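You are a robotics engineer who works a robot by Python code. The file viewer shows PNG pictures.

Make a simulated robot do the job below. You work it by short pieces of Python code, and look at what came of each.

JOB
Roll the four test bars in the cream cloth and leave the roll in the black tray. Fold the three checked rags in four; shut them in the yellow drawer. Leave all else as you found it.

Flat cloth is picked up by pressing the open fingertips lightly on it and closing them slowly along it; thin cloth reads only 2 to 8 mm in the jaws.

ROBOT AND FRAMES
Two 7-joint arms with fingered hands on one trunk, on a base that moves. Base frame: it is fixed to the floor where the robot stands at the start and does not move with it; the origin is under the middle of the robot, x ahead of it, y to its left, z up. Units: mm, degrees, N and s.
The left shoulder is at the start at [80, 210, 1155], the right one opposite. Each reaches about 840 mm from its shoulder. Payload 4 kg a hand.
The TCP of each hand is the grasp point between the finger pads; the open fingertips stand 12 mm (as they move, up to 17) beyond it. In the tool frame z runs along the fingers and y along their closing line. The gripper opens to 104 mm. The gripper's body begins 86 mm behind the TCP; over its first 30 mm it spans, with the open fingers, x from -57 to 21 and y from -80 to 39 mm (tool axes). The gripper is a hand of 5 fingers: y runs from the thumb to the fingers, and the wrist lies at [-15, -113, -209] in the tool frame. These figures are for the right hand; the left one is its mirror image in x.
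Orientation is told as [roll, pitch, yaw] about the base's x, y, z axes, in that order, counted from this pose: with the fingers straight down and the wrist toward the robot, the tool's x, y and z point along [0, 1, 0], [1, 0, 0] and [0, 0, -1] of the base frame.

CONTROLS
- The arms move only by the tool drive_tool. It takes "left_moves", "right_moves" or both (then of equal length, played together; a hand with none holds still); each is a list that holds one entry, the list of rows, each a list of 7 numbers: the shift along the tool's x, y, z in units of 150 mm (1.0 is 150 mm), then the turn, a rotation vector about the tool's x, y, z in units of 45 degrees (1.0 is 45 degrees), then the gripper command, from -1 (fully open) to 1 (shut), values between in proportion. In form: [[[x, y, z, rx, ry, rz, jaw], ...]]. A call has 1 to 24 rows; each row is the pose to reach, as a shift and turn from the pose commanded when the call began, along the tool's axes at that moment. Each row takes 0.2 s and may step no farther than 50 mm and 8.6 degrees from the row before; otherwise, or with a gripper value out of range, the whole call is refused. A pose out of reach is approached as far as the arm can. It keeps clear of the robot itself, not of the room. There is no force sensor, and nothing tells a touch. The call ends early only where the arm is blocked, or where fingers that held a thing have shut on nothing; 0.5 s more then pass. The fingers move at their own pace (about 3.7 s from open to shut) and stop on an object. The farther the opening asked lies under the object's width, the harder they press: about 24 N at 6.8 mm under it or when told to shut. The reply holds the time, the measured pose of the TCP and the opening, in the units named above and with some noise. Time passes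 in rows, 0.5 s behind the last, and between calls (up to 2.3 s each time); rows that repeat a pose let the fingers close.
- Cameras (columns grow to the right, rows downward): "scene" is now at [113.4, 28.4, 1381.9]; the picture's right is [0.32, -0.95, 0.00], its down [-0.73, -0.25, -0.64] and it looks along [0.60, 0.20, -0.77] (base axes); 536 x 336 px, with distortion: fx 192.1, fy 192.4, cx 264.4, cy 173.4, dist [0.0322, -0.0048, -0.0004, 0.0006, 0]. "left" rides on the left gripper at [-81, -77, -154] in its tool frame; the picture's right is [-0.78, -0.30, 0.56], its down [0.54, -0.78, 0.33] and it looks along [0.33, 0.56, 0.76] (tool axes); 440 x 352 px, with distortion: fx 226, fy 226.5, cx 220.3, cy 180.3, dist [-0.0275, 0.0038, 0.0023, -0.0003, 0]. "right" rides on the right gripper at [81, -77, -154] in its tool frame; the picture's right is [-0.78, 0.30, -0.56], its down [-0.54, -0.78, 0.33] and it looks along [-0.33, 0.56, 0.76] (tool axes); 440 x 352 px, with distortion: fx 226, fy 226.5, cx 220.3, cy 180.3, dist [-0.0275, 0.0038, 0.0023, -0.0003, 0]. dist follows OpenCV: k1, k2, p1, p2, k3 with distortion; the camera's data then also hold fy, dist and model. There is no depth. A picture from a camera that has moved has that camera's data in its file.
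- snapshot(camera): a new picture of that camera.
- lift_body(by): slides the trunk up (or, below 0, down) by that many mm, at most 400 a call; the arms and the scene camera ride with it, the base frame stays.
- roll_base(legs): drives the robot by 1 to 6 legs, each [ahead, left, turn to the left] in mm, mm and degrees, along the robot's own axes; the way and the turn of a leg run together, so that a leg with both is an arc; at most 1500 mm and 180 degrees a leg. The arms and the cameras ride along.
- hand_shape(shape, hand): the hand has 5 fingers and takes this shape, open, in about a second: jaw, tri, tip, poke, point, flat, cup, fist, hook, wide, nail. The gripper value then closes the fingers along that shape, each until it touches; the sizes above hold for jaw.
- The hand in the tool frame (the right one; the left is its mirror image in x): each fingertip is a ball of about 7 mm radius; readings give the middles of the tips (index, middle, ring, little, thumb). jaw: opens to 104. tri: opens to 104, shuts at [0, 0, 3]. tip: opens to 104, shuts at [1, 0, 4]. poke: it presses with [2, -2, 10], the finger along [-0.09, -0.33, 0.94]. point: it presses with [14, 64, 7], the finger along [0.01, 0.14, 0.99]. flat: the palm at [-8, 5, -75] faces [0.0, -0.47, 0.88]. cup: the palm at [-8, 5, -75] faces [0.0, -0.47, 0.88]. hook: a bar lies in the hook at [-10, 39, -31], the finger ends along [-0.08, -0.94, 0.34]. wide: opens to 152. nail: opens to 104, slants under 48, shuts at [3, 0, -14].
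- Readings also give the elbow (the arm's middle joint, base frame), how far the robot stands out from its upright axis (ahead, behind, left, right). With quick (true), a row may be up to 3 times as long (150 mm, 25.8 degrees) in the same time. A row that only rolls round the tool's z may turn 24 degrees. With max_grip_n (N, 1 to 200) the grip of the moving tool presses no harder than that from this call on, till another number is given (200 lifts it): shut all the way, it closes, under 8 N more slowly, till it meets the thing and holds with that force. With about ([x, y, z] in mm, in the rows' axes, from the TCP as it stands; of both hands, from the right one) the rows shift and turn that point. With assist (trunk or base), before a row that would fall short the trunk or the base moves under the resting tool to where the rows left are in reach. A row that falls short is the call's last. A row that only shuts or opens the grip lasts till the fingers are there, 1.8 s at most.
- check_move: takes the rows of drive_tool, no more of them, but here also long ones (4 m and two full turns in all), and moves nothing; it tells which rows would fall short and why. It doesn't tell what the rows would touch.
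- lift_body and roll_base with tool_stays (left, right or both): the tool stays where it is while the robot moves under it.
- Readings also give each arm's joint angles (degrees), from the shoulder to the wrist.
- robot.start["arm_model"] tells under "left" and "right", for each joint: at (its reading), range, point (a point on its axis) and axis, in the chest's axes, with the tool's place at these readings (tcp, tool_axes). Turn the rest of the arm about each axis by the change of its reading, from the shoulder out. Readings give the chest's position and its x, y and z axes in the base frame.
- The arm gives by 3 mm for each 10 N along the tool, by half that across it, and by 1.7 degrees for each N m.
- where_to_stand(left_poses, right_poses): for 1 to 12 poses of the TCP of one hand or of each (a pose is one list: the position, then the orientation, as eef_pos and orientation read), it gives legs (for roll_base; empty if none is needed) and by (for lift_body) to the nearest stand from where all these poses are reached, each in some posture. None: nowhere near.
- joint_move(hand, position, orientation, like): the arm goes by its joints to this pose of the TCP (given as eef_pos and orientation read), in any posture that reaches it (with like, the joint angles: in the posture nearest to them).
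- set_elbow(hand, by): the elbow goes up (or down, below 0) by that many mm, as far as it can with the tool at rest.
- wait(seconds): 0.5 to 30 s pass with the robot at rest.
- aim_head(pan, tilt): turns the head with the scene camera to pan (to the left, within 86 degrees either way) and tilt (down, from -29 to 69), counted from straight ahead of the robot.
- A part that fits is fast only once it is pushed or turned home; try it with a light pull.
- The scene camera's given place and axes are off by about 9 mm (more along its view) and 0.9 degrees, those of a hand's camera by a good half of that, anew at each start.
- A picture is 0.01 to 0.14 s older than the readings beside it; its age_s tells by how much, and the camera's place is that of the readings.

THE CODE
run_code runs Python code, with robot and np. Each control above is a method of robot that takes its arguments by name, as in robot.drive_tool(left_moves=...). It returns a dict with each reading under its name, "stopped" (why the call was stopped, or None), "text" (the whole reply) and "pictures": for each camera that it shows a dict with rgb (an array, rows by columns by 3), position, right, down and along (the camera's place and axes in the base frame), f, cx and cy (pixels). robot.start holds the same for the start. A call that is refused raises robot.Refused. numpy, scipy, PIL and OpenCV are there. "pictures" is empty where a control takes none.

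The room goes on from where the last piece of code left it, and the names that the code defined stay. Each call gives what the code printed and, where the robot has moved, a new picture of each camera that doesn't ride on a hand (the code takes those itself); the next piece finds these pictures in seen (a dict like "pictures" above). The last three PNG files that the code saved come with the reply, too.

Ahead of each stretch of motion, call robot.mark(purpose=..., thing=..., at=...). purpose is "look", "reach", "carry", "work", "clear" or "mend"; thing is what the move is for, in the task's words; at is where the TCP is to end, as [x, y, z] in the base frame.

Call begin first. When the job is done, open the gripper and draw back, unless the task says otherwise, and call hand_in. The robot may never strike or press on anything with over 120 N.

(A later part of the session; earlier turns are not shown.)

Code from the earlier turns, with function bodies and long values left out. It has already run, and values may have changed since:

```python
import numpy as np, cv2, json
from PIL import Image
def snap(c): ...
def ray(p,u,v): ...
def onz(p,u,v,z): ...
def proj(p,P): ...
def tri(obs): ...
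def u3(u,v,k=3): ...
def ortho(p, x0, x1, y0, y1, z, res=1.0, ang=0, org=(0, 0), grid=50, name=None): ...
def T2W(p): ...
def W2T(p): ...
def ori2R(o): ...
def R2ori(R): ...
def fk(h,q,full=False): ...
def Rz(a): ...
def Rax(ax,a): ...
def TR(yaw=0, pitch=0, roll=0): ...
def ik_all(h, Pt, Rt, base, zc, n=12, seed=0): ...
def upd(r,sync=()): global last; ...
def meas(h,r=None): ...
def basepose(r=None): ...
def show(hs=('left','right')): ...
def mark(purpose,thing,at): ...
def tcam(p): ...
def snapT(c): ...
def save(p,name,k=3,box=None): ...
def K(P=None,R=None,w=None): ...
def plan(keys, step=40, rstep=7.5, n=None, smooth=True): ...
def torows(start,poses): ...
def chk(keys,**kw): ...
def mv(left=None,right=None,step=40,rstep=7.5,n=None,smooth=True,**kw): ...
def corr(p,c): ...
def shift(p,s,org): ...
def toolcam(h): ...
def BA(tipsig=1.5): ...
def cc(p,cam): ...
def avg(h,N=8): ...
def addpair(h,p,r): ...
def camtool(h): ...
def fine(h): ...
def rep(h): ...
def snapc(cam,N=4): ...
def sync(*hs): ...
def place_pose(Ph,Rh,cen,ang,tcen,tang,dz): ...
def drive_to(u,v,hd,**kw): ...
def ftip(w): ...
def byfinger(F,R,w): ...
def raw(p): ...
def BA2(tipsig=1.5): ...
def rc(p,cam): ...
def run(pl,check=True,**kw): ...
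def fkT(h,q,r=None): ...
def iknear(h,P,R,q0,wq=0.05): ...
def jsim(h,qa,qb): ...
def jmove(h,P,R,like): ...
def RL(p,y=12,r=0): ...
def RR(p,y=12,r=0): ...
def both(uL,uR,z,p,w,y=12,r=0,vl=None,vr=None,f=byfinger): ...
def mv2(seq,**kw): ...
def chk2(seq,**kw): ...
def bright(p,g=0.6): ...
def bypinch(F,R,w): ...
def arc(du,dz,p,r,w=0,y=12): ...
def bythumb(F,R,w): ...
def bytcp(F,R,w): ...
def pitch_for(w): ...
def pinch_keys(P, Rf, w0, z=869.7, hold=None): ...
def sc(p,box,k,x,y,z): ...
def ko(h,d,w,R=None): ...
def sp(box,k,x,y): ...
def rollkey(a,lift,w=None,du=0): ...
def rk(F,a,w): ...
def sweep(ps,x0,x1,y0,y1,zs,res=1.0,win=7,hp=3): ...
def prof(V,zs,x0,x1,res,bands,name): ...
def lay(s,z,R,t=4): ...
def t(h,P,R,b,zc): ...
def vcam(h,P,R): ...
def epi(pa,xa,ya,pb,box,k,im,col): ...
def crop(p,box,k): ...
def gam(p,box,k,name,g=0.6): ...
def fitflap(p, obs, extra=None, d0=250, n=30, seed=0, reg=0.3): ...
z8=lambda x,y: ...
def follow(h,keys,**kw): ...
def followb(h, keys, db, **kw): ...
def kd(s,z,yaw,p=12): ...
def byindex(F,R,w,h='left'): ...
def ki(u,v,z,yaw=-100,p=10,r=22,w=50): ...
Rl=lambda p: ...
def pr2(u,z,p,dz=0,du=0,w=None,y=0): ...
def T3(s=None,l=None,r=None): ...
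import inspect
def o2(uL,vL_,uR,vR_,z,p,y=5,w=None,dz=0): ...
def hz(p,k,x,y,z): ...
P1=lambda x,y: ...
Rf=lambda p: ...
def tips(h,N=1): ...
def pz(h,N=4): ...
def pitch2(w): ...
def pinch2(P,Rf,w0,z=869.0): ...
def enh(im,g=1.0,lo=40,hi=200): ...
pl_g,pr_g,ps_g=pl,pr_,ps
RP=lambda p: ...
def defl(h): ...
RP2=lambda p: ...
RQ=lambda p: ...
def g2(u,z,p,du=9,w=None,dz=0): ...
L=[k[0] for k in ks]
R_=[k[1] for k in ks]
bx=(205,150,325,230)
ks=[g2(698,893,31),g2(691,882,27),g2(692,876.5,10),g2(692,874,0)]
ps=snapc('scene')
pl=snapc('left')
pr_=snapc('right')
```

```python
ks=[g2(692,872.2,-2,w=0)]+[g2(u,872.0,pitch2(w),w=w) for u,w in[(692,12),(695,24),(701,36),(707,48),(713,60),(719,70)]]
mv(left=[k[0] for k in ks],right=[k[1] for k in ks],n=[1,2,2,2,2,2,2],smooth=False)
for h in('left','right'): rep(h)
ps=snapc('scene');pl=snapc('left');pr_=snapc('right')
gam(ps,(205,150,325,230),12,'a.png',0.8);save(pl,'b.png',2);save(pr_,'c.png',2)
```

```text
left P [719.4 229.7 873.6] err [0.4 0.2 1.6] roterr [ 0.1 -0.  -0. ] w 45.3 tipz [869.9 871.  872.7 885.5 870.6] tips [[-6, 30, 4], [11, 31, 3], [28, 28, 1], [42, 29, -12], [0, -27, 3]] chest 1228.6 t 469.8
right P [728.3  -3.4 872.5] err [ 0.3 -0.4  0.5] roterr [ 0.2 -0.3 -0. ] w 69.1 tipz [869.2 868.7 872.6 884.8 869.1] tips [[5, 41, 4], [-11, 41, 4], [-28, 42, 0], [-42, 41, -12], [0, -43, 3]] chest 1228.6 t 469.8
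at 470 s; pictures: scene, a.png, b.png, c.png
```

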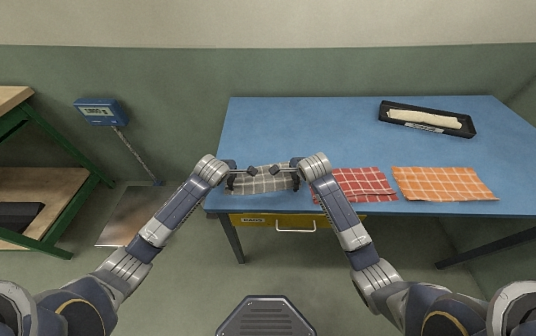

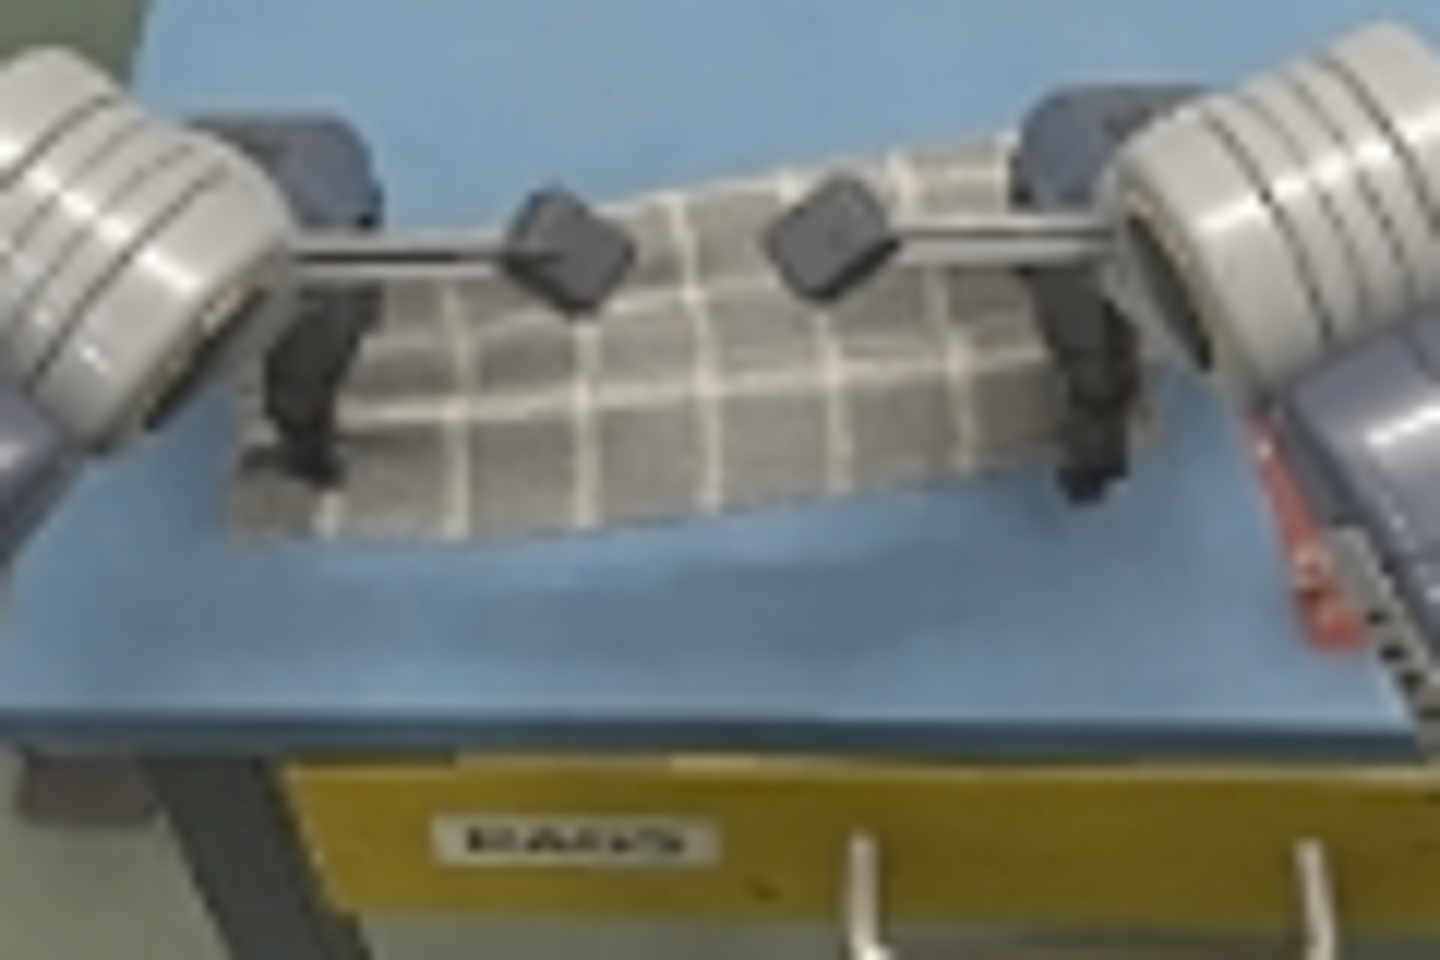

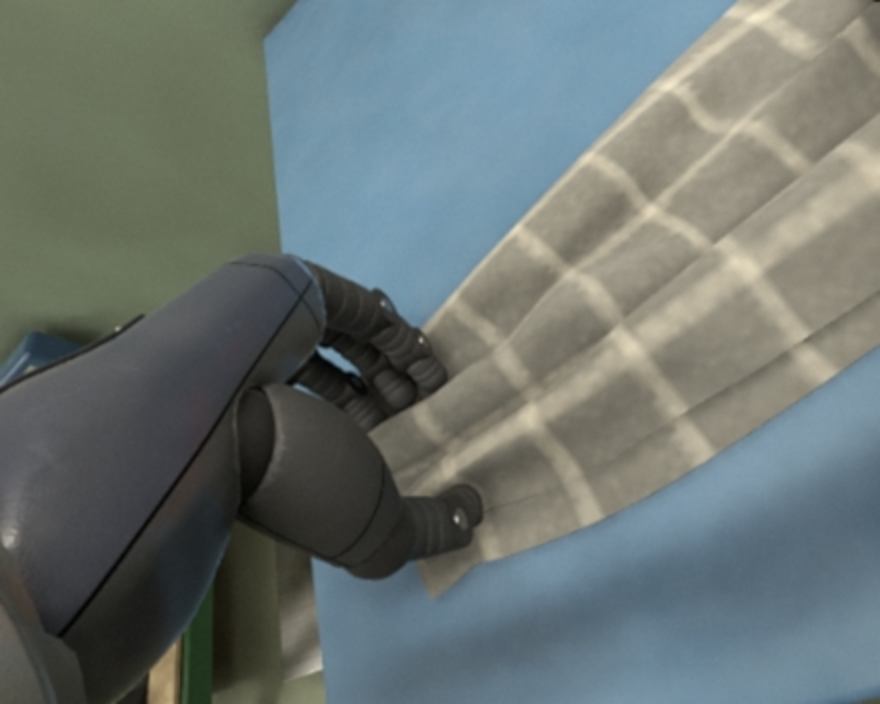

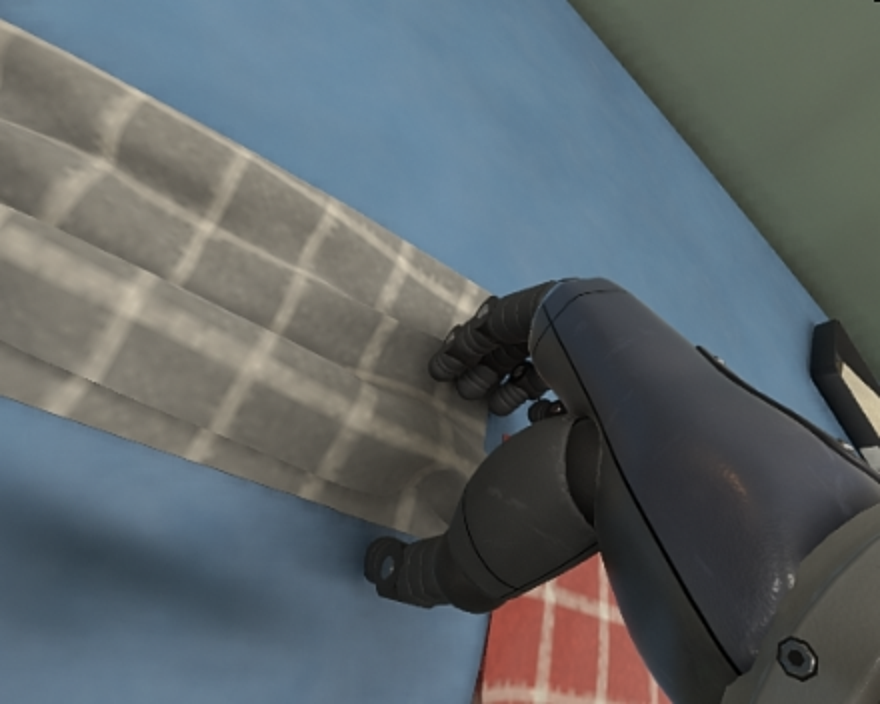

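```python
mark('clear','grey checked rag',[715,-10,960])
L=[K((719,229.5,895),TR(2,0,0),56),K((712,240,960),TR(2,0,0),56)]
R_=[K((728,-3,895),TR(2,0,0),66),K((715,-14,960),TR(2,0,0),56)]
mv(left=L,right=R_,step=[12,30])
ps=snapc('scene');pl=snapc('left',6);pr_=snapc('right',6)
a=ortho(pl,640,860,-60,290,865,0.25,grid=50);Image.fromarray(enh(a,1,50,210)).save('a.png')
a=ortho(pr_,640,860,-60,290,865,0.25,grid=50);Image.fromarray(enh(a,1,40,200)).save('b.png')
gam(ps,(205,150,325,230),12,'c.png',0.9)
```

```text
at 472 s; pictures: scene, a.png, b.png, c.png
```

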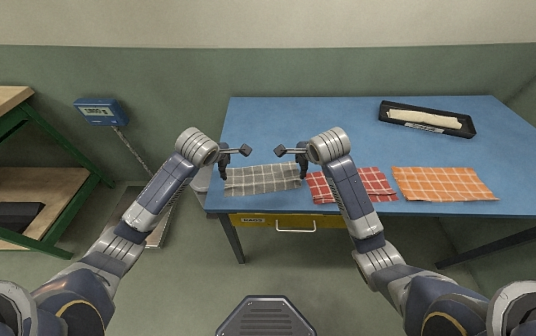

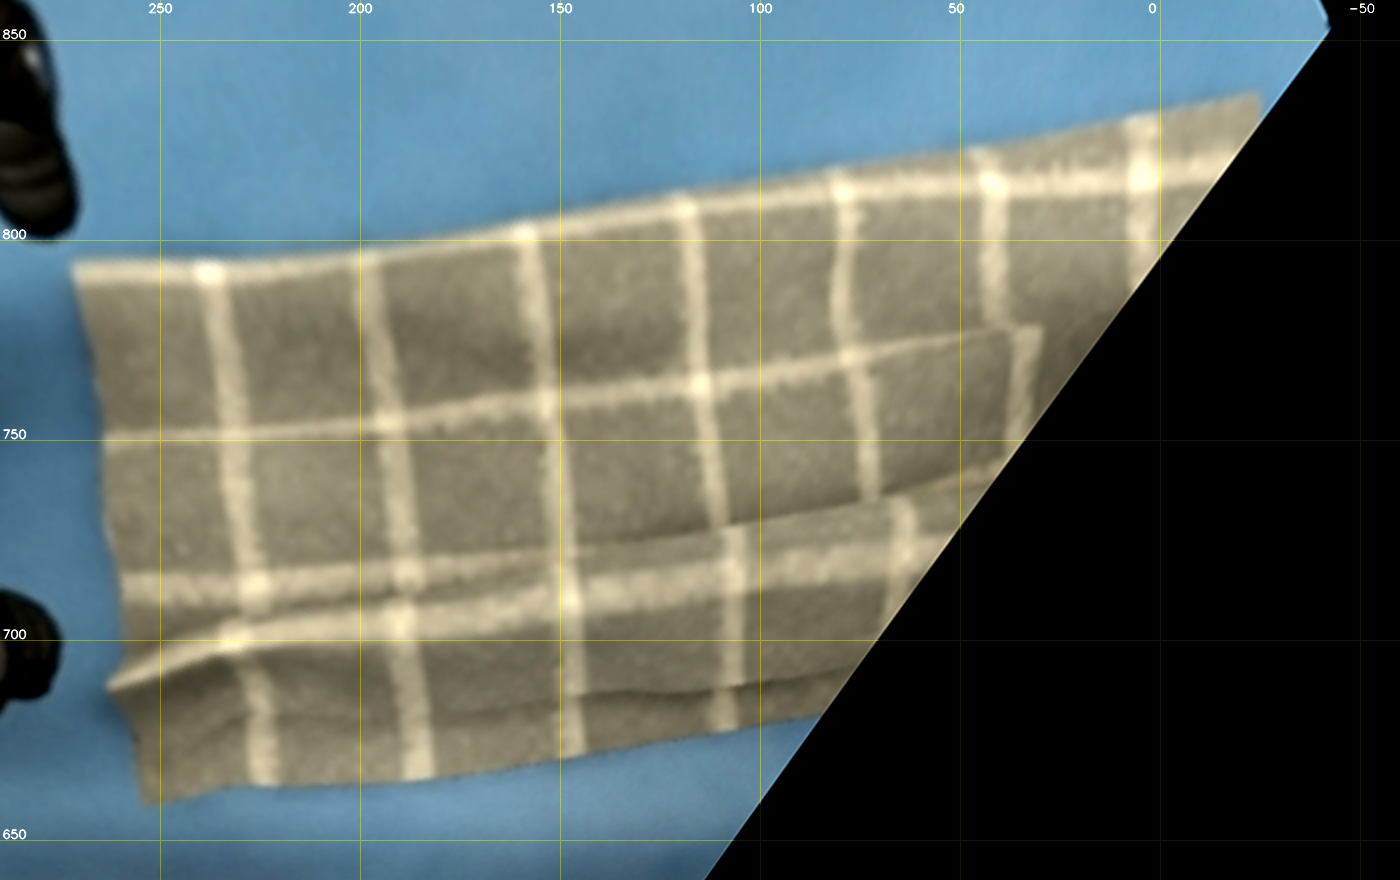

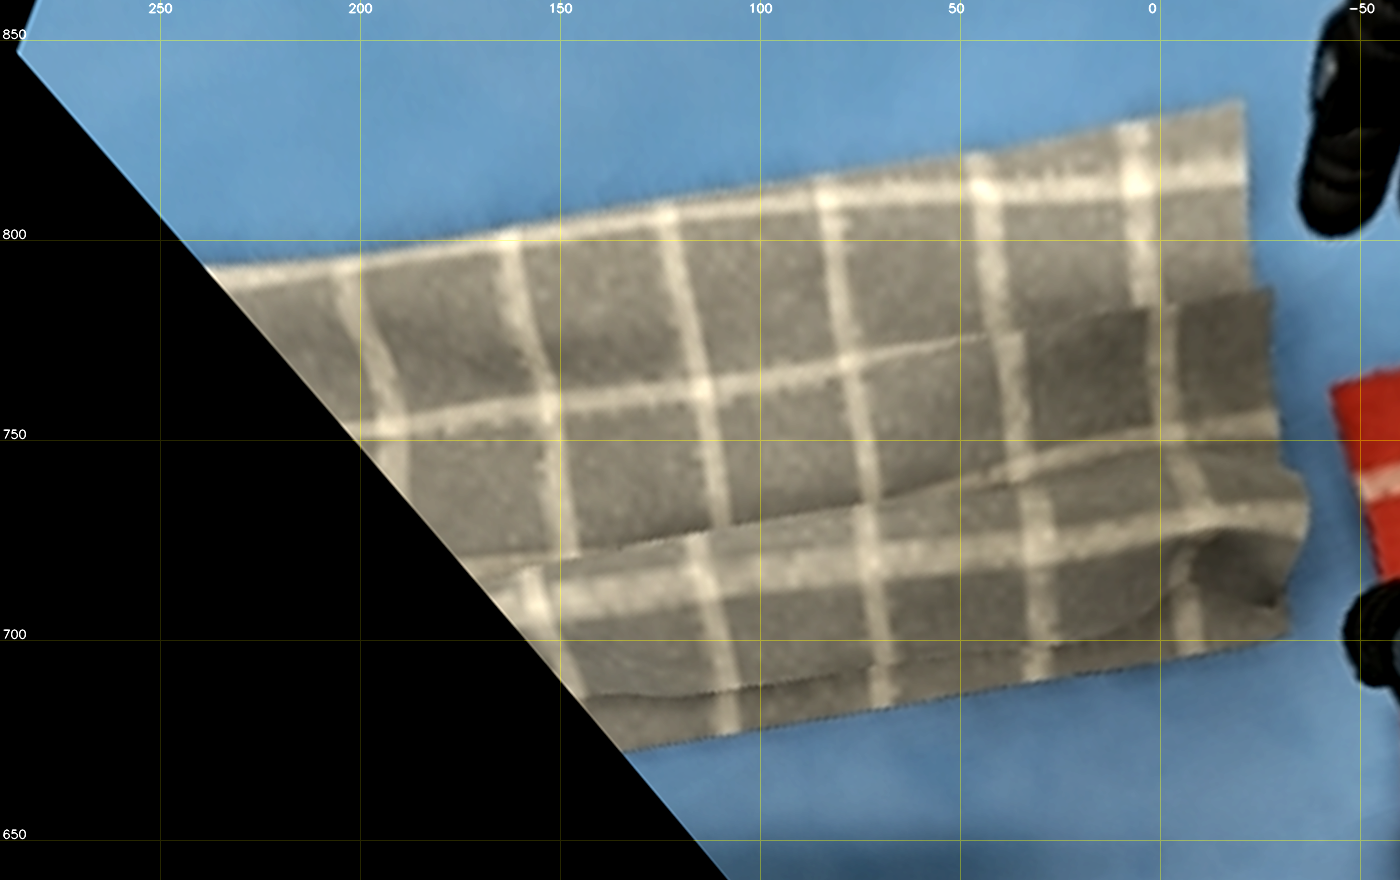

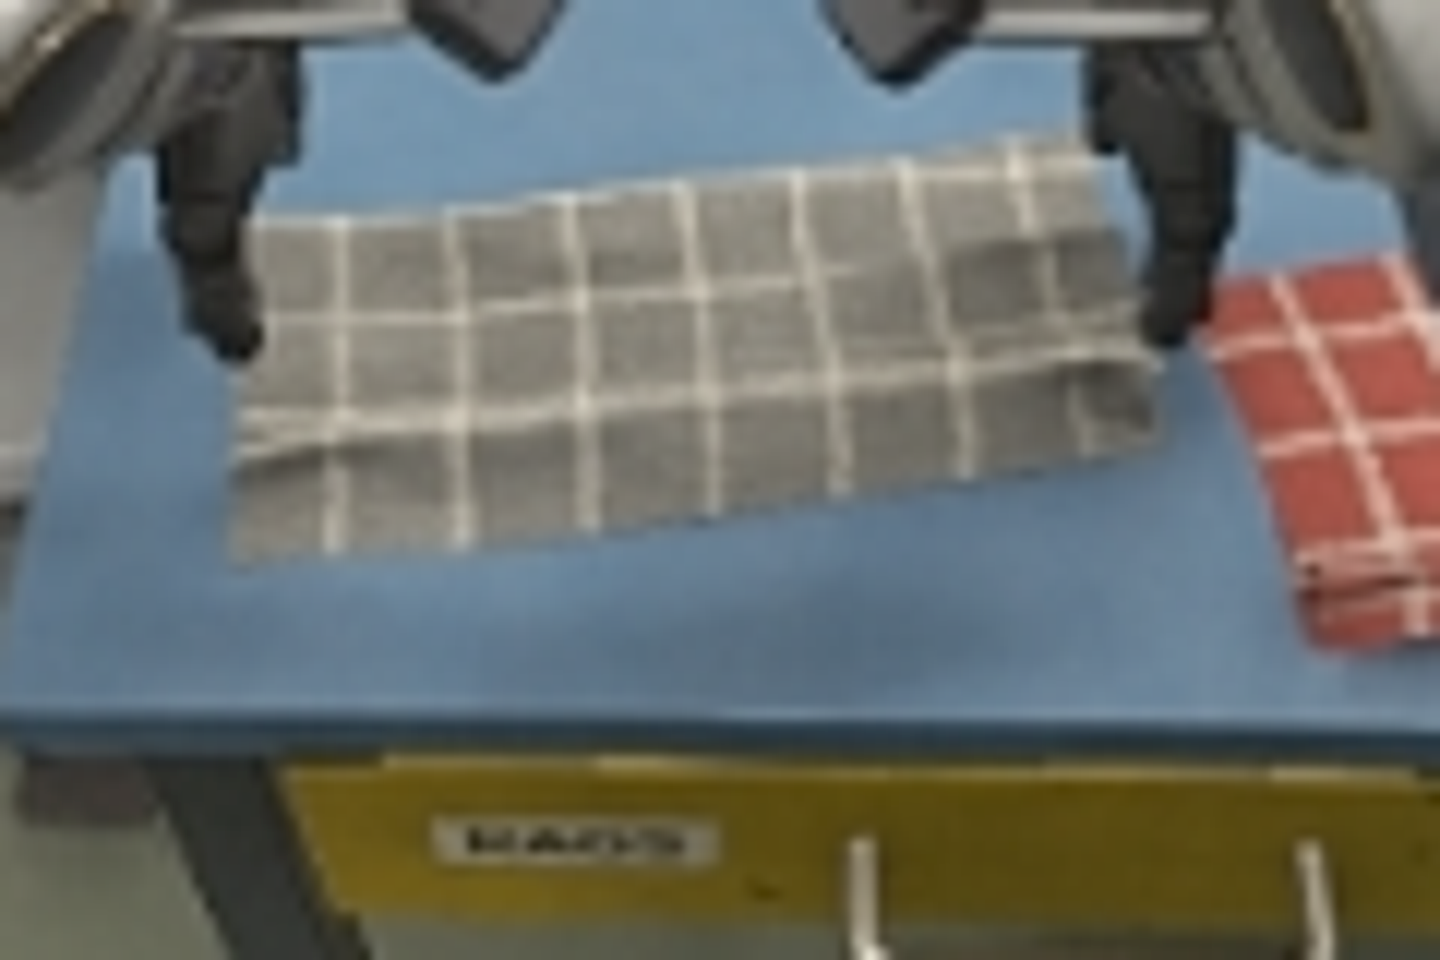

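```python
save(pr_,'a.png',2)
gam(ps,(220,205,380,250),9,'b.png',0.8)
gam(ps_g,(185,265,365,310),8,'c.png',0.8)
print(ps['position'],ps_g['position'],pr_['position'])
```

```text
[ 292.46791412   99.35685243 1461.17535582] [ 493.78430479    7.65934648 1460.3780138 ] [ 638.85088473   59.11044094 1116.27925906]
at 472 s; pictures: a.png, b.png, c.png
```

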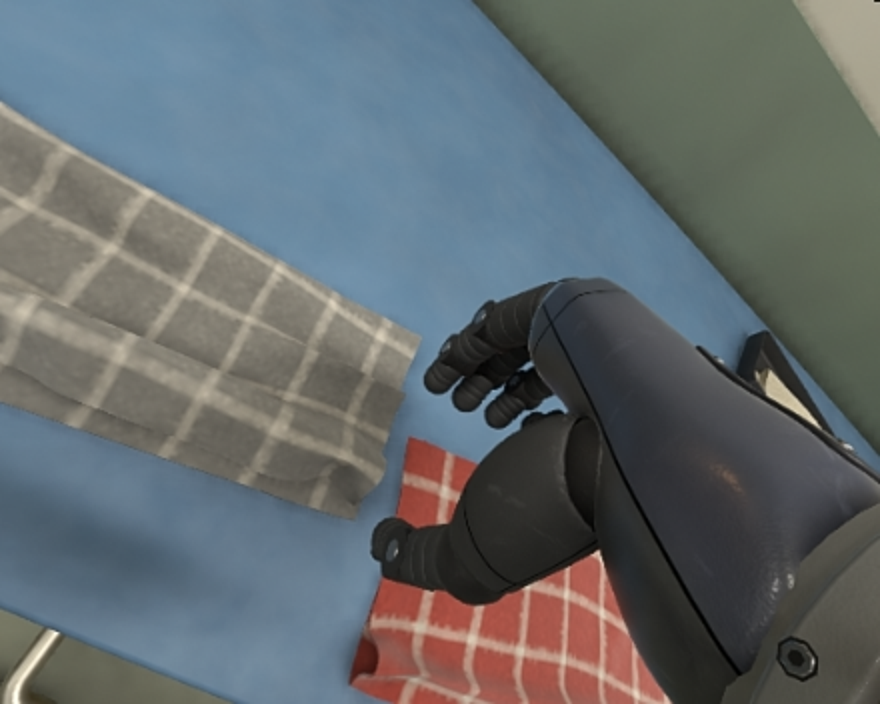

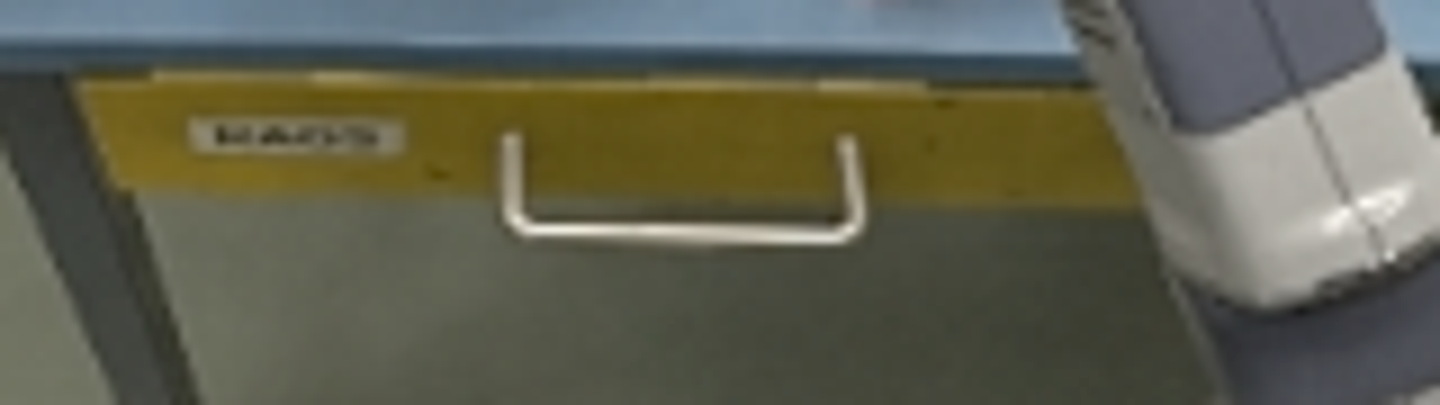

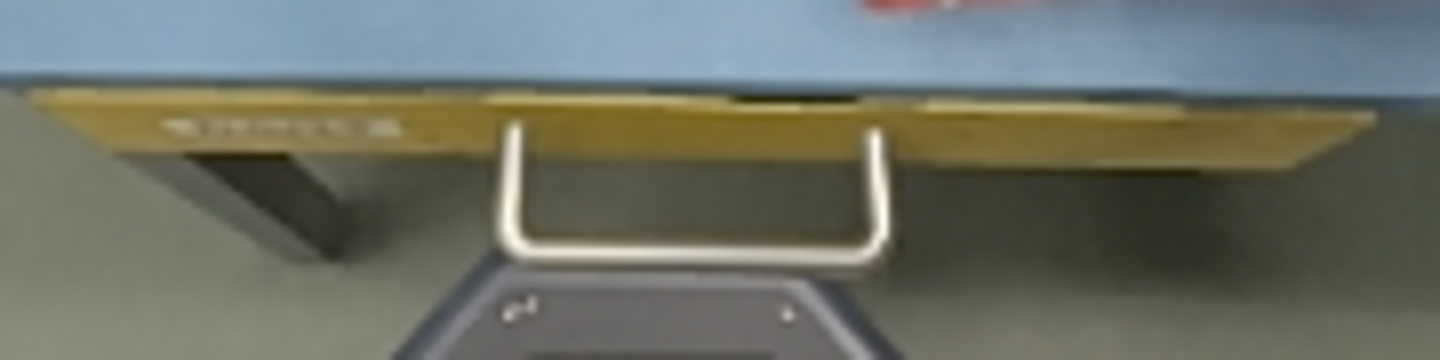

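```python
b1=(220,205,380,250);b2=(185,265,365,310)
pairs=dict(barL=((520,226),(516,248)),barR=((850,234),(876,251)),barM=((687,234),(697,254)),postL=((511,139),(515,128)),postR=((846,142),(874,134)),TL=((74,82),(27,93)),BL=((115,191),(112,152)))
for nm,(a,b_) in pairs.items(): print(nm,tri([(ps,*sp(b1,9,*a)),(ps_g,*sp(b2,8,*b_))]))
print('barL hand',tri([(ps,*sp(b1,9,515,220)),(pr_,*P1(11,695))]))
for z in(835,825): print('TR',onz(ps_g,*sp(b2,8,1378,116),z).round(0),'TL',onz(ps_g,*sp(b2,8,27,93),z).round(0))
for z in(730,715): print('BR',onz(ps_g,*sp(b2,8,1288,168),z).round(0),'BL',onz(ps_g,*sp(b2,8,112,152),z).round(0))
```

```text
barL (array([566.9,  60.7, 784.1]), [0.3, 0.3])
barR (array([566.9, -73.2, 777.8]), [0.4, 0.4])
barM (array([565.3,  -6.6, 780.9]), [0.1, 0.1])
postL (array([606.1,  63.1, 780.5]), [0.0, 0.0])
postR (array([603.6, -75.7, 784.6]), [0.1, 0.1])
TL (array([611.9, 241.5, 820.9]), [0.0, 0.0])
BL (array([608.7, 238. , 719.4]), [0.8, 0.8])
barL hand (array([570.7,  62.2, 781.2]), [0.5, 0.5])
TR [ 602. -249.  835.] TL [609. 236. 835.]
TR [ 604. -253.  825.] TL [611. 240. 825.]
BR [ 602. -250.  730.] BL [607. 234. 730.]
BR [ 604. -255.  715.] BL [609. 239. 715.]
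at 472 s; pictures: none, as the robot has not moved
```

```python
b0=basepose()[:2]
RH=TR(-0.85,-35,0)
for bt in([-10,105],[20,105],[-10,140]):
    db=np.array(bt)-b0
    ks=[K((530,-10,880),TR(0,-20,0),30),K((548,-6,806),RH,30),K((570,-6,774),RH,30),K((325,-2.5,774),RH)]
    print(bt,followb('right',ks[:3],db));print('   ',followb('right',ks,db))
print(last['stands out'],last['trunk travel left (down, up)'])
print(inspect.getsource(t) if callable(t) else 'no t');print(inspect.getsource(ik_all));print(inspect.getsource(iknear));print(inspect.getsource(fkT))
```

```text
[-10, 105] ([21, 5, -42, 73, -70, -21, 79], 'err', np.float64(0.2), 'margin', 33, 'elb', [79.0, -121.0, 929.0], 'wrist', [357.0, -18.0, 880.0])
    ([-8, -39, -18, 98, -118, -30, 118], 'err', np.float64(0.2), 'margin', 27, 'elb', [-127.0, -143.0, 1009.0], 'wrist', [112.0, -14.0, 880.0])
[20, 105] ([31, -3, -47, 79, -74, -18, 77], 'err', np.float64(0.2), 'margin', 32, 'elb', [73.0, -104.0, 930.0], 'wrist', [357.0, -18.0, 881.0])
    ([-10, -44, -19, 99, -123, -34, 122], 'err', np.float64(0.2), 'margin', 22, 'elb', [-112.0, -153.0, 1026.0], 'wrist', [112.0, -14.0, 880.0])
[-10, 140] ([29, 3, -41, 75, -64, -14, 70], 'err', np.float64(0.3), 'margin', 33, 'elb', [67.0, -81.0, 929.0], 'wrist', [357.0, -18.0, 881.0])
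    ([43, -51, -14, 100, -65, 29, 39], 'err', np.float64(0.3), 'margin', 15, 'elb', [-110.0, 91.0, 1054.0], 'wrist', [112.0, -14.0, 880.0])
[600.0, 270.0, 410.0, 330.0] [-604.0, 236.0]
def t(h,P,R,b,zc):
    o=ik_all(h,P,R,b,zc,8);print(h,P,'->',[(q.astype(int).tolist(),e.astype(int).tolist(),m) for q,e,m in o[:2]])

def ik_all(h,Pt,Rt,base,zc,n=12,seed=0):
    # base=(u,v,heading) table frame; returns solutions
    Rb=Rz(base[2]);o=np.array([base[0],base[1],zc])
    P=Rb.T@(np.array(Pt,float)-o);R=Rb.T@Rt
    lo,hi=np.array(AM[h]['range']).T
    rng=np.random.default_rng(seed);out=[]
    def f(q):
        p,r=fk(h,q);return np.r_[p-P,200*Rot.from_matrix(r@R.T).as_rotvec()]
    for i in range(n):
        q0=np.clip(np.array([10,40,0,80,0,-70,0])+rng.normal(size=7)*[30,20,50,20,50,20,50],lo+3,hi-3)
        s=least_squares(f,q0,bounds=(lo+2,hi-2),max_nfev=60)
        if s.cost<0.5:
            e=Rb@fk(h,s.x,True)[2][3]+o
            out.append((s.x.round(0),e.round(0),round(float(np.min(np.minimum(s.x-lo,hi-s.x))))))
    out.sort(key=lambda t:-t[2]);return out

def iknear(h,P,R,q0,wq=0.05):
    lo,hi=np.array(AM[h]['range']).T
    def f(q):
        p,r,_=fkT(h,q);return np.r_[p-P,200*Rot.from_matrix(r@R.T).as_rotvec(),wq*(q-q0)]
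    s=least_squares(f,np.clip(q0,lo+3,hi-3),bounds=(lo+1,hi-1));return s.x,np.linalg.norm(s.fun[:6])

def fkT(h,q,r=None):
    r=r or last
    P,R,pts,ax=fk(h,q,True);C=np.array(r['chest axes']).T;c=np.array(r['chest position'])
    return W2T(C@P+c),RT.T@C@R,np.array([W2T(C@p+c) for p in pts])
at 472 s; pictures: none, as the robot has not moved
```

```python
mark('reach','yellow drawer: handle',[548,-6,807])
drive_to(-50,105,0)
ks=[K((505,-10,880),TR(0,-20,0),34),K((540,-6,818),RH,26)]
print(followb('right',ks,(0,0)))
mv(right=ks,step=[30,22])
show()
ps=snapc('scene');pr_=snapc('right')
save(pr_,'a.png',3);gam(ps,(220,130,380,230),8,'b.png',0.8)
```

```text
leg [-229.5    2.9   -0.3]
([20, 5, -40, 82, -52, -24, 59], 'err', np.float64(0.1), 'margin', 33, 'elb', [45.0, -122.0, 929.0], 'wrist', [327.0, -18.0, 924.0])
t 475.8 base [-41.3 101.7   0.3] chest z 1229.1
left P [490.9 236.8 959.5] ori [0.1 0.1 1.5] err [-0.6  0.   0.1] w 55.2 q [32.0, 45.2, -60.2, 101.9, 18.9, -91.7, 39.0] elb [ 204.  438. 1011.]
right P [540.8  -5.7 818.2] ori [ -0.3 -35.   -0.8] err [0.8 0.3 0.2] w 26.6 q [19.4, 4.7, -39.8, 81.9, -52.3, -24.6, 59.3] elb [  43. -121.  929.]
at 476 s; pictures: scene, a.png, b.png
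```

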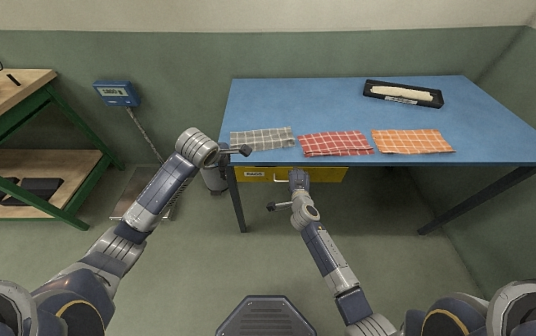

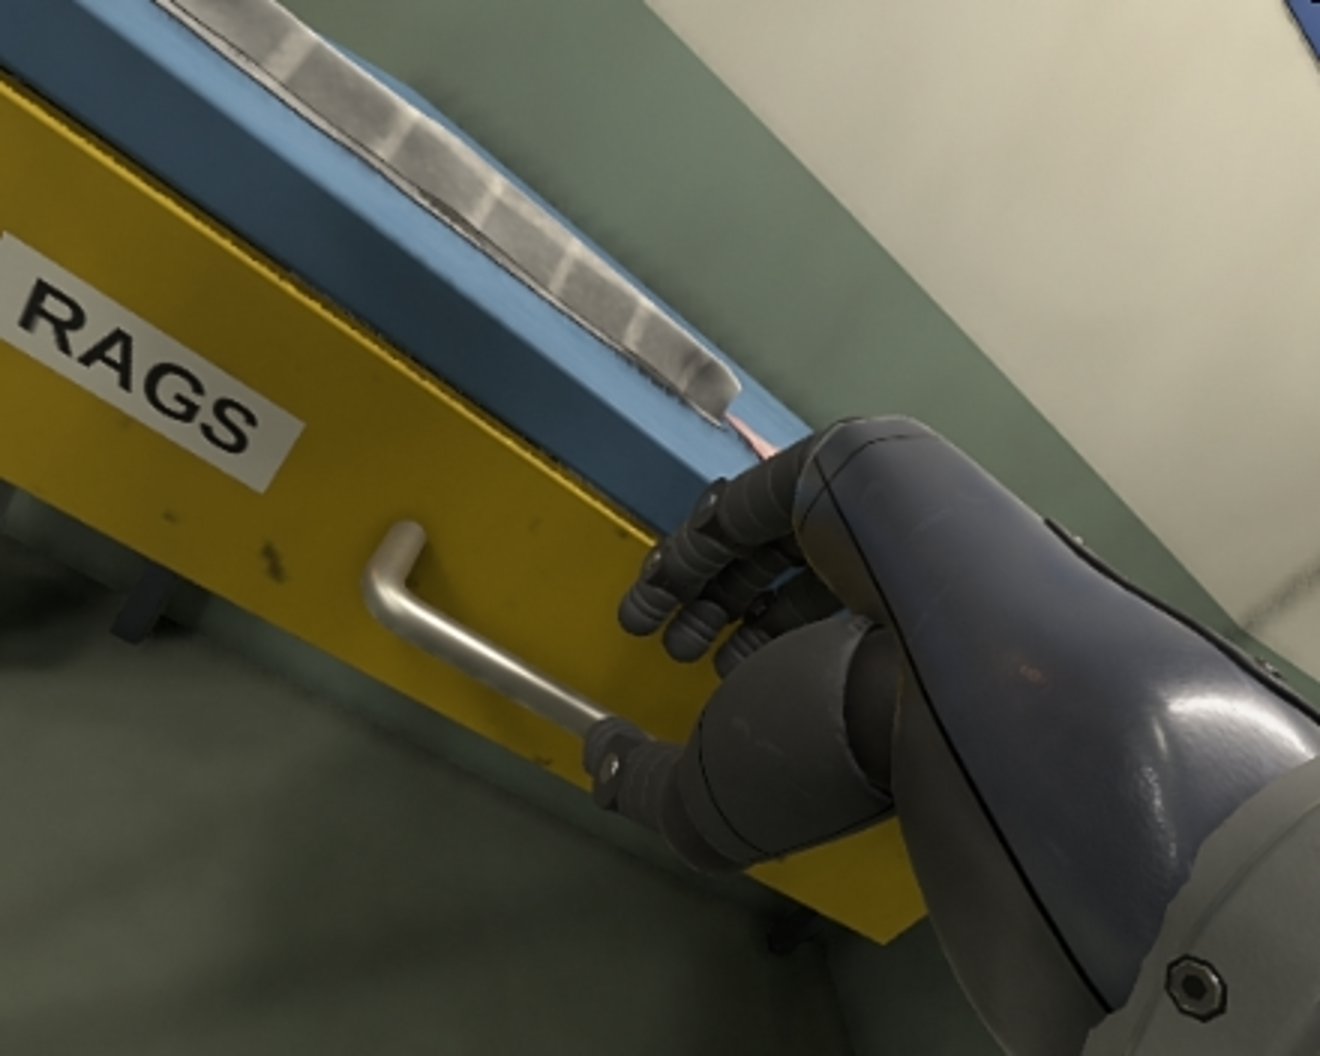

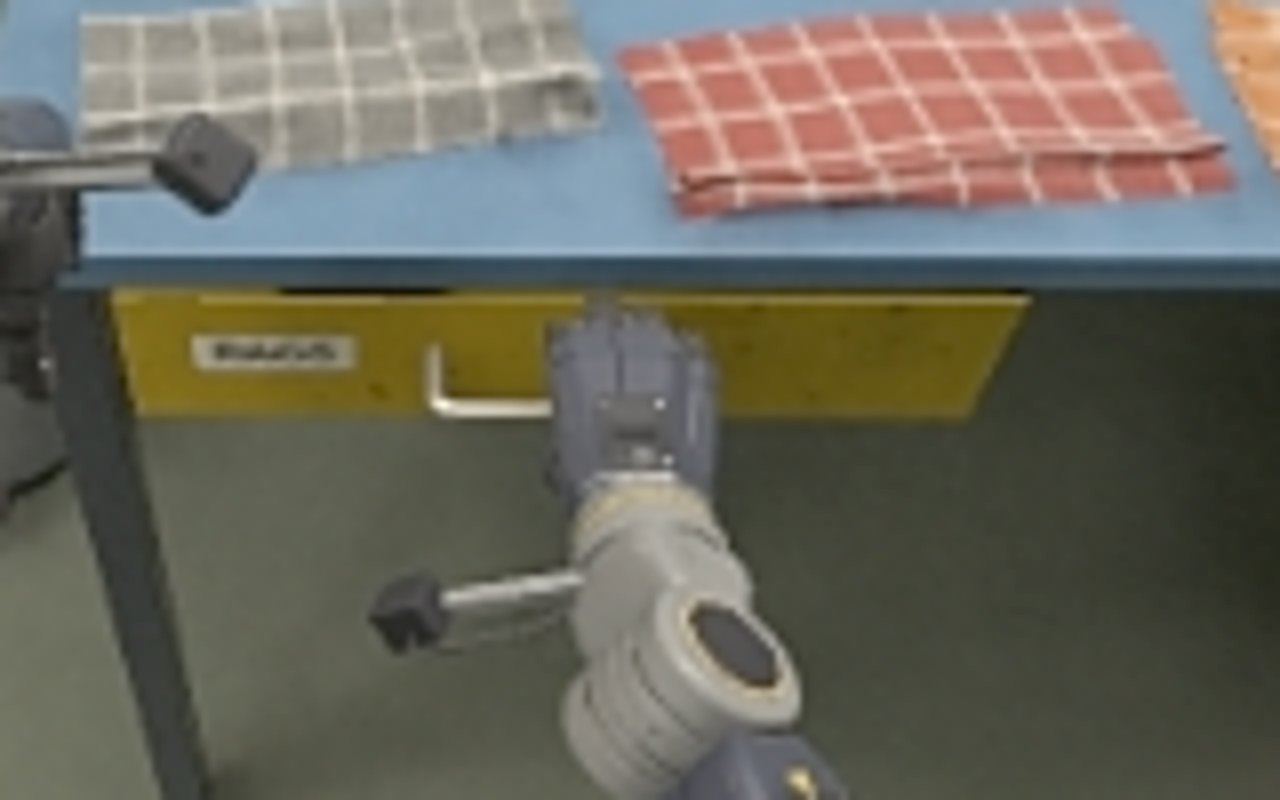

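```python
P3=lambda x,y:((x+0.5)/3-0.5,(y+0.5)/3-0.5)
def uzline(p,px):
    o,d=ray(p,*px);return o[[0,2]],d[[0,2]]/np.linalg.norm(d[[0,2]])
def uzx(obs):
    A=[];B=[]
    for p,px in obs:
        o,d=uzline(p,px);n_=np.array([-d[1],d[0]]);A.append(n_);B.append(n_@o)
    return np.linalg.lstsq(np.array(A),np.array(B),rcond=None)[0].round(1)
print('bar',uzx([(pr_,P3(500,668)),(ps_g,sp(b2,8,697,254))]),uzx([(pr_,P3(440,633)),(ps_g,sp(b2,8,600,253))]),'with far scene',uzx([(pr_,P3(500,668)),(ps,sp((220,130,380,230),8,500,408))]))
print('post',tri([(pr_,*P3(407,536)),(ps_g,*sp(b2,8,515,128))]),'BR',tri([(pr_,*P3(886,944)),(ps_g,*sp(b2,8,1288,168))]))
o,d=ray(pr_,*P3(500,668));print(o,d/np.linalg.norm(d))
```

```text
bar [565.3 780.7] [565.5 780.9] with far scene [570.  777.3]
post (array([606.2,  62.8, 779.8]), [0.3, 0.3]) BR (array([ 602.6, -253.4,  721. ]), [0.4, 0.4])
[392.02165926  74.16083063 903.88933666] [ 0.78905763 -0.25000885 -0.56114493]
at 476 s; pictures: none, as the robot has not moved
```

```python
mark('reach','yellow drawer: handle',[570,-3,774])
mv(right=[K((554,-4,797),RH,24),K((570,-3,774.2),RH,24)],step=12)
mv(right=[K(w=0),K()],smooth=False,max_grip_n=30)
rep('right')
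mark('work','yellow drawer: pull it open',[320,1,774])
mv(right=[K((560,-2.9,774.2)),K((510,-2.1,774.2))],step=[4,13])
rep('right')
ps=snapc('scene');pr_=snapc('right')
save(pr_,'a.png',2);gam(ps,(220,130,380,230),8,'b.png',0.8)
```

```text
right P [571.1  -5.3 771.9] err [ 1.1 -2.3 -2.3] roterr [-0.9  0.2 -0.3] w 0.0 tipz [771.1 771.8 778.  788.1 767.5] tips [[13, 4, 4], [-12, 2, 2], [-27, 9, -1], [-42, 10, -12], [2, -6, 2]] chest 1229.1 t 479.6
right P [509.4  -1.8 770.5] err [-0.6  0.3 -3.7] roterr [-0.6  0.4  0.1] w 0.0 tipz [771.4 769.6 775.9 787.4 766.5] tips [[1, 6, 3], [-11, 3, 3], [-28, 10, 0], [-43, 12, -12], [0, -4, 2]] chest 1229.0 t 481.4
at 481 s; pictures: scene, a.png, b.png
```

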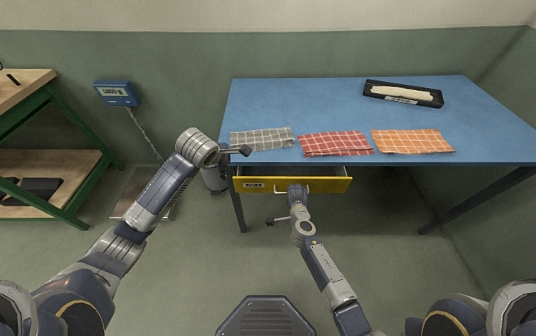

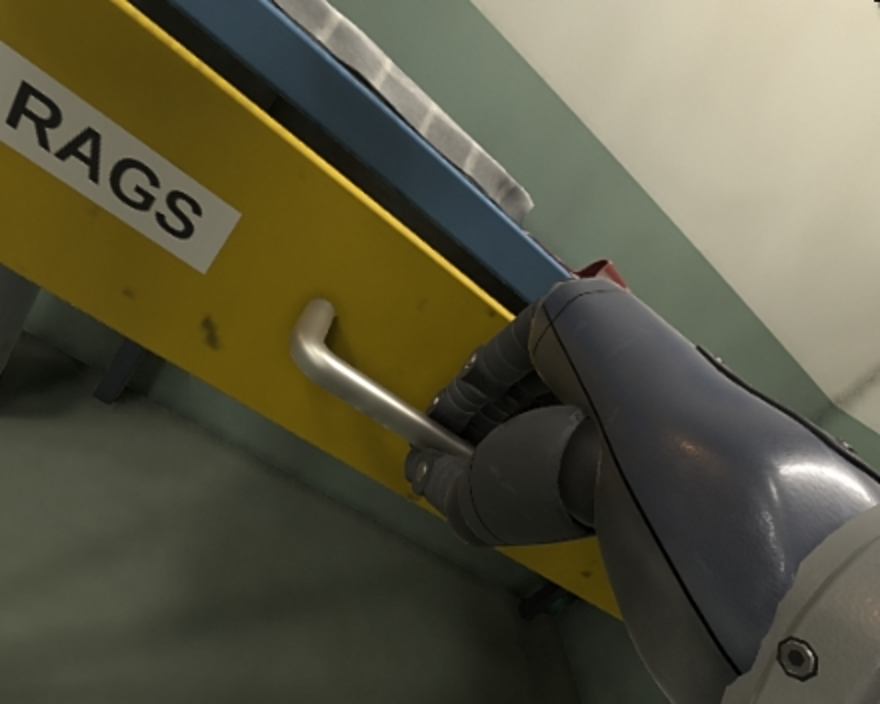

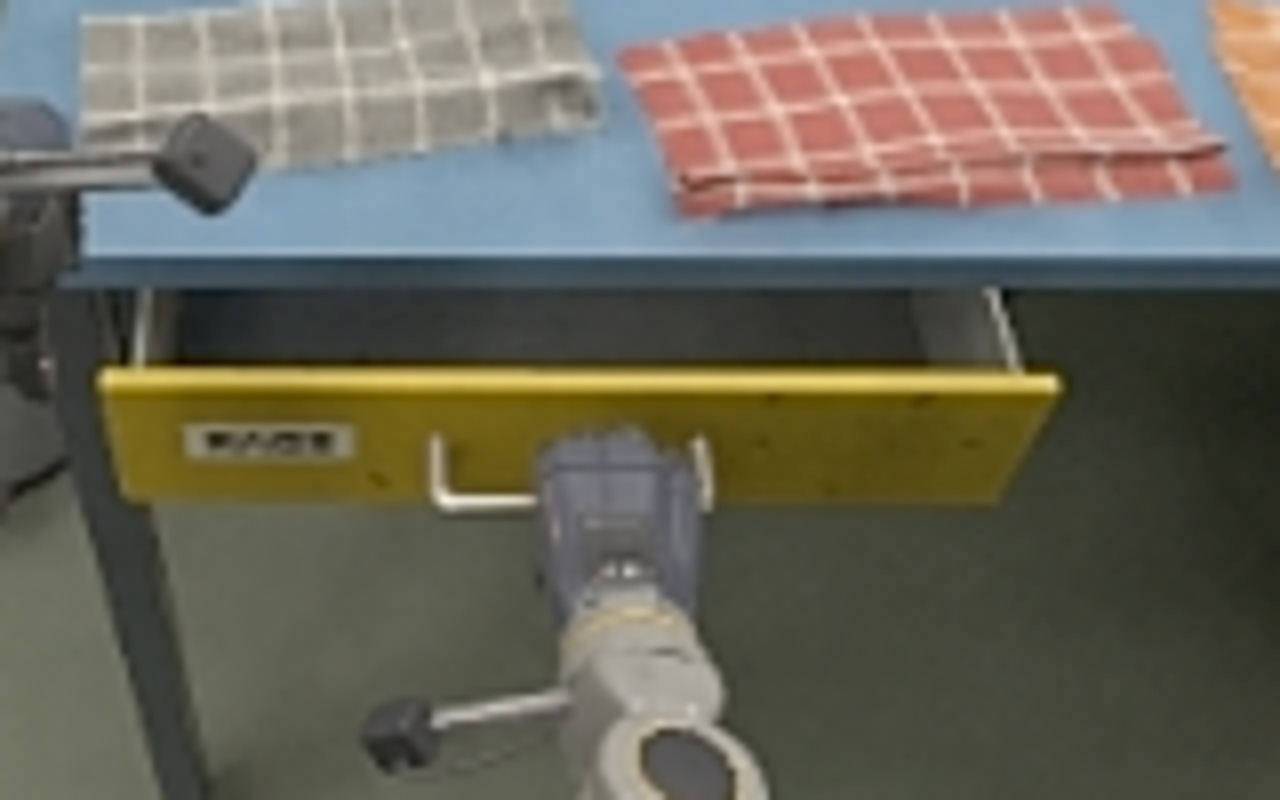

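```python
ks=[K((480,-1.7,772)),K((390,-0.3,771.5)),K((345,0.3,771.5))]
print(followb('right',ks+[K((315,0.8,771.5))],(0,0)))
mv(right=ks,step=[15,18,9])
rep('right');show()
ps=snapc('scene');pl=snapc('left')
save(pl,'a.png',2);gam(ps,(210,130,390,260),7,'b.png',0.8)
```

```text
([-6, -35, -19, 97, -115, -27, 114], 'err', np.float64(0.1), 'margin', 31, 'elb', [-147.0, -133.0, 995.0], 'wrist', [102.0, -11.0, 878.0])
right P [ 3.465e+02 -1.000e-01  7.695e+02] err [ 1.5 -0.4 -2. ] roterr [-0.7  0.   0.2] w 0.0 tipz [769.6 768.  774.4 788.  766.9] tips [[4, 5, 4], [-11, 2, 3], [-27, 8, 0], [-43, 13, -13], [0, -3, 1]] chest 1228.9 t 484.9
t 484.9 base [-41.3 101.7   0.3] chest z 1228.9
left P [491.2 236.8 958.9] ori [0.1 0.1 1.5] err [-0.3  0.  -0.5] w 55.2 q [32.0, 45.2, -60.2, 101.8, 18.9, -91.7, 39.0] elb [ 204.  438. 1010.]
right P [ 3.471e+02 -1.000e-01  7.695e+02] ori [ -0.8 -35.   -0.2] err [ 2.1 -0.4 -2. ] w 0.0 q [1.4, -31.1, -20.4, 94.9, -114.5, -21.3, 110.4] elb [-133. -108.  982.]
at 485 s; pictures: scene, a.png, b.png
```

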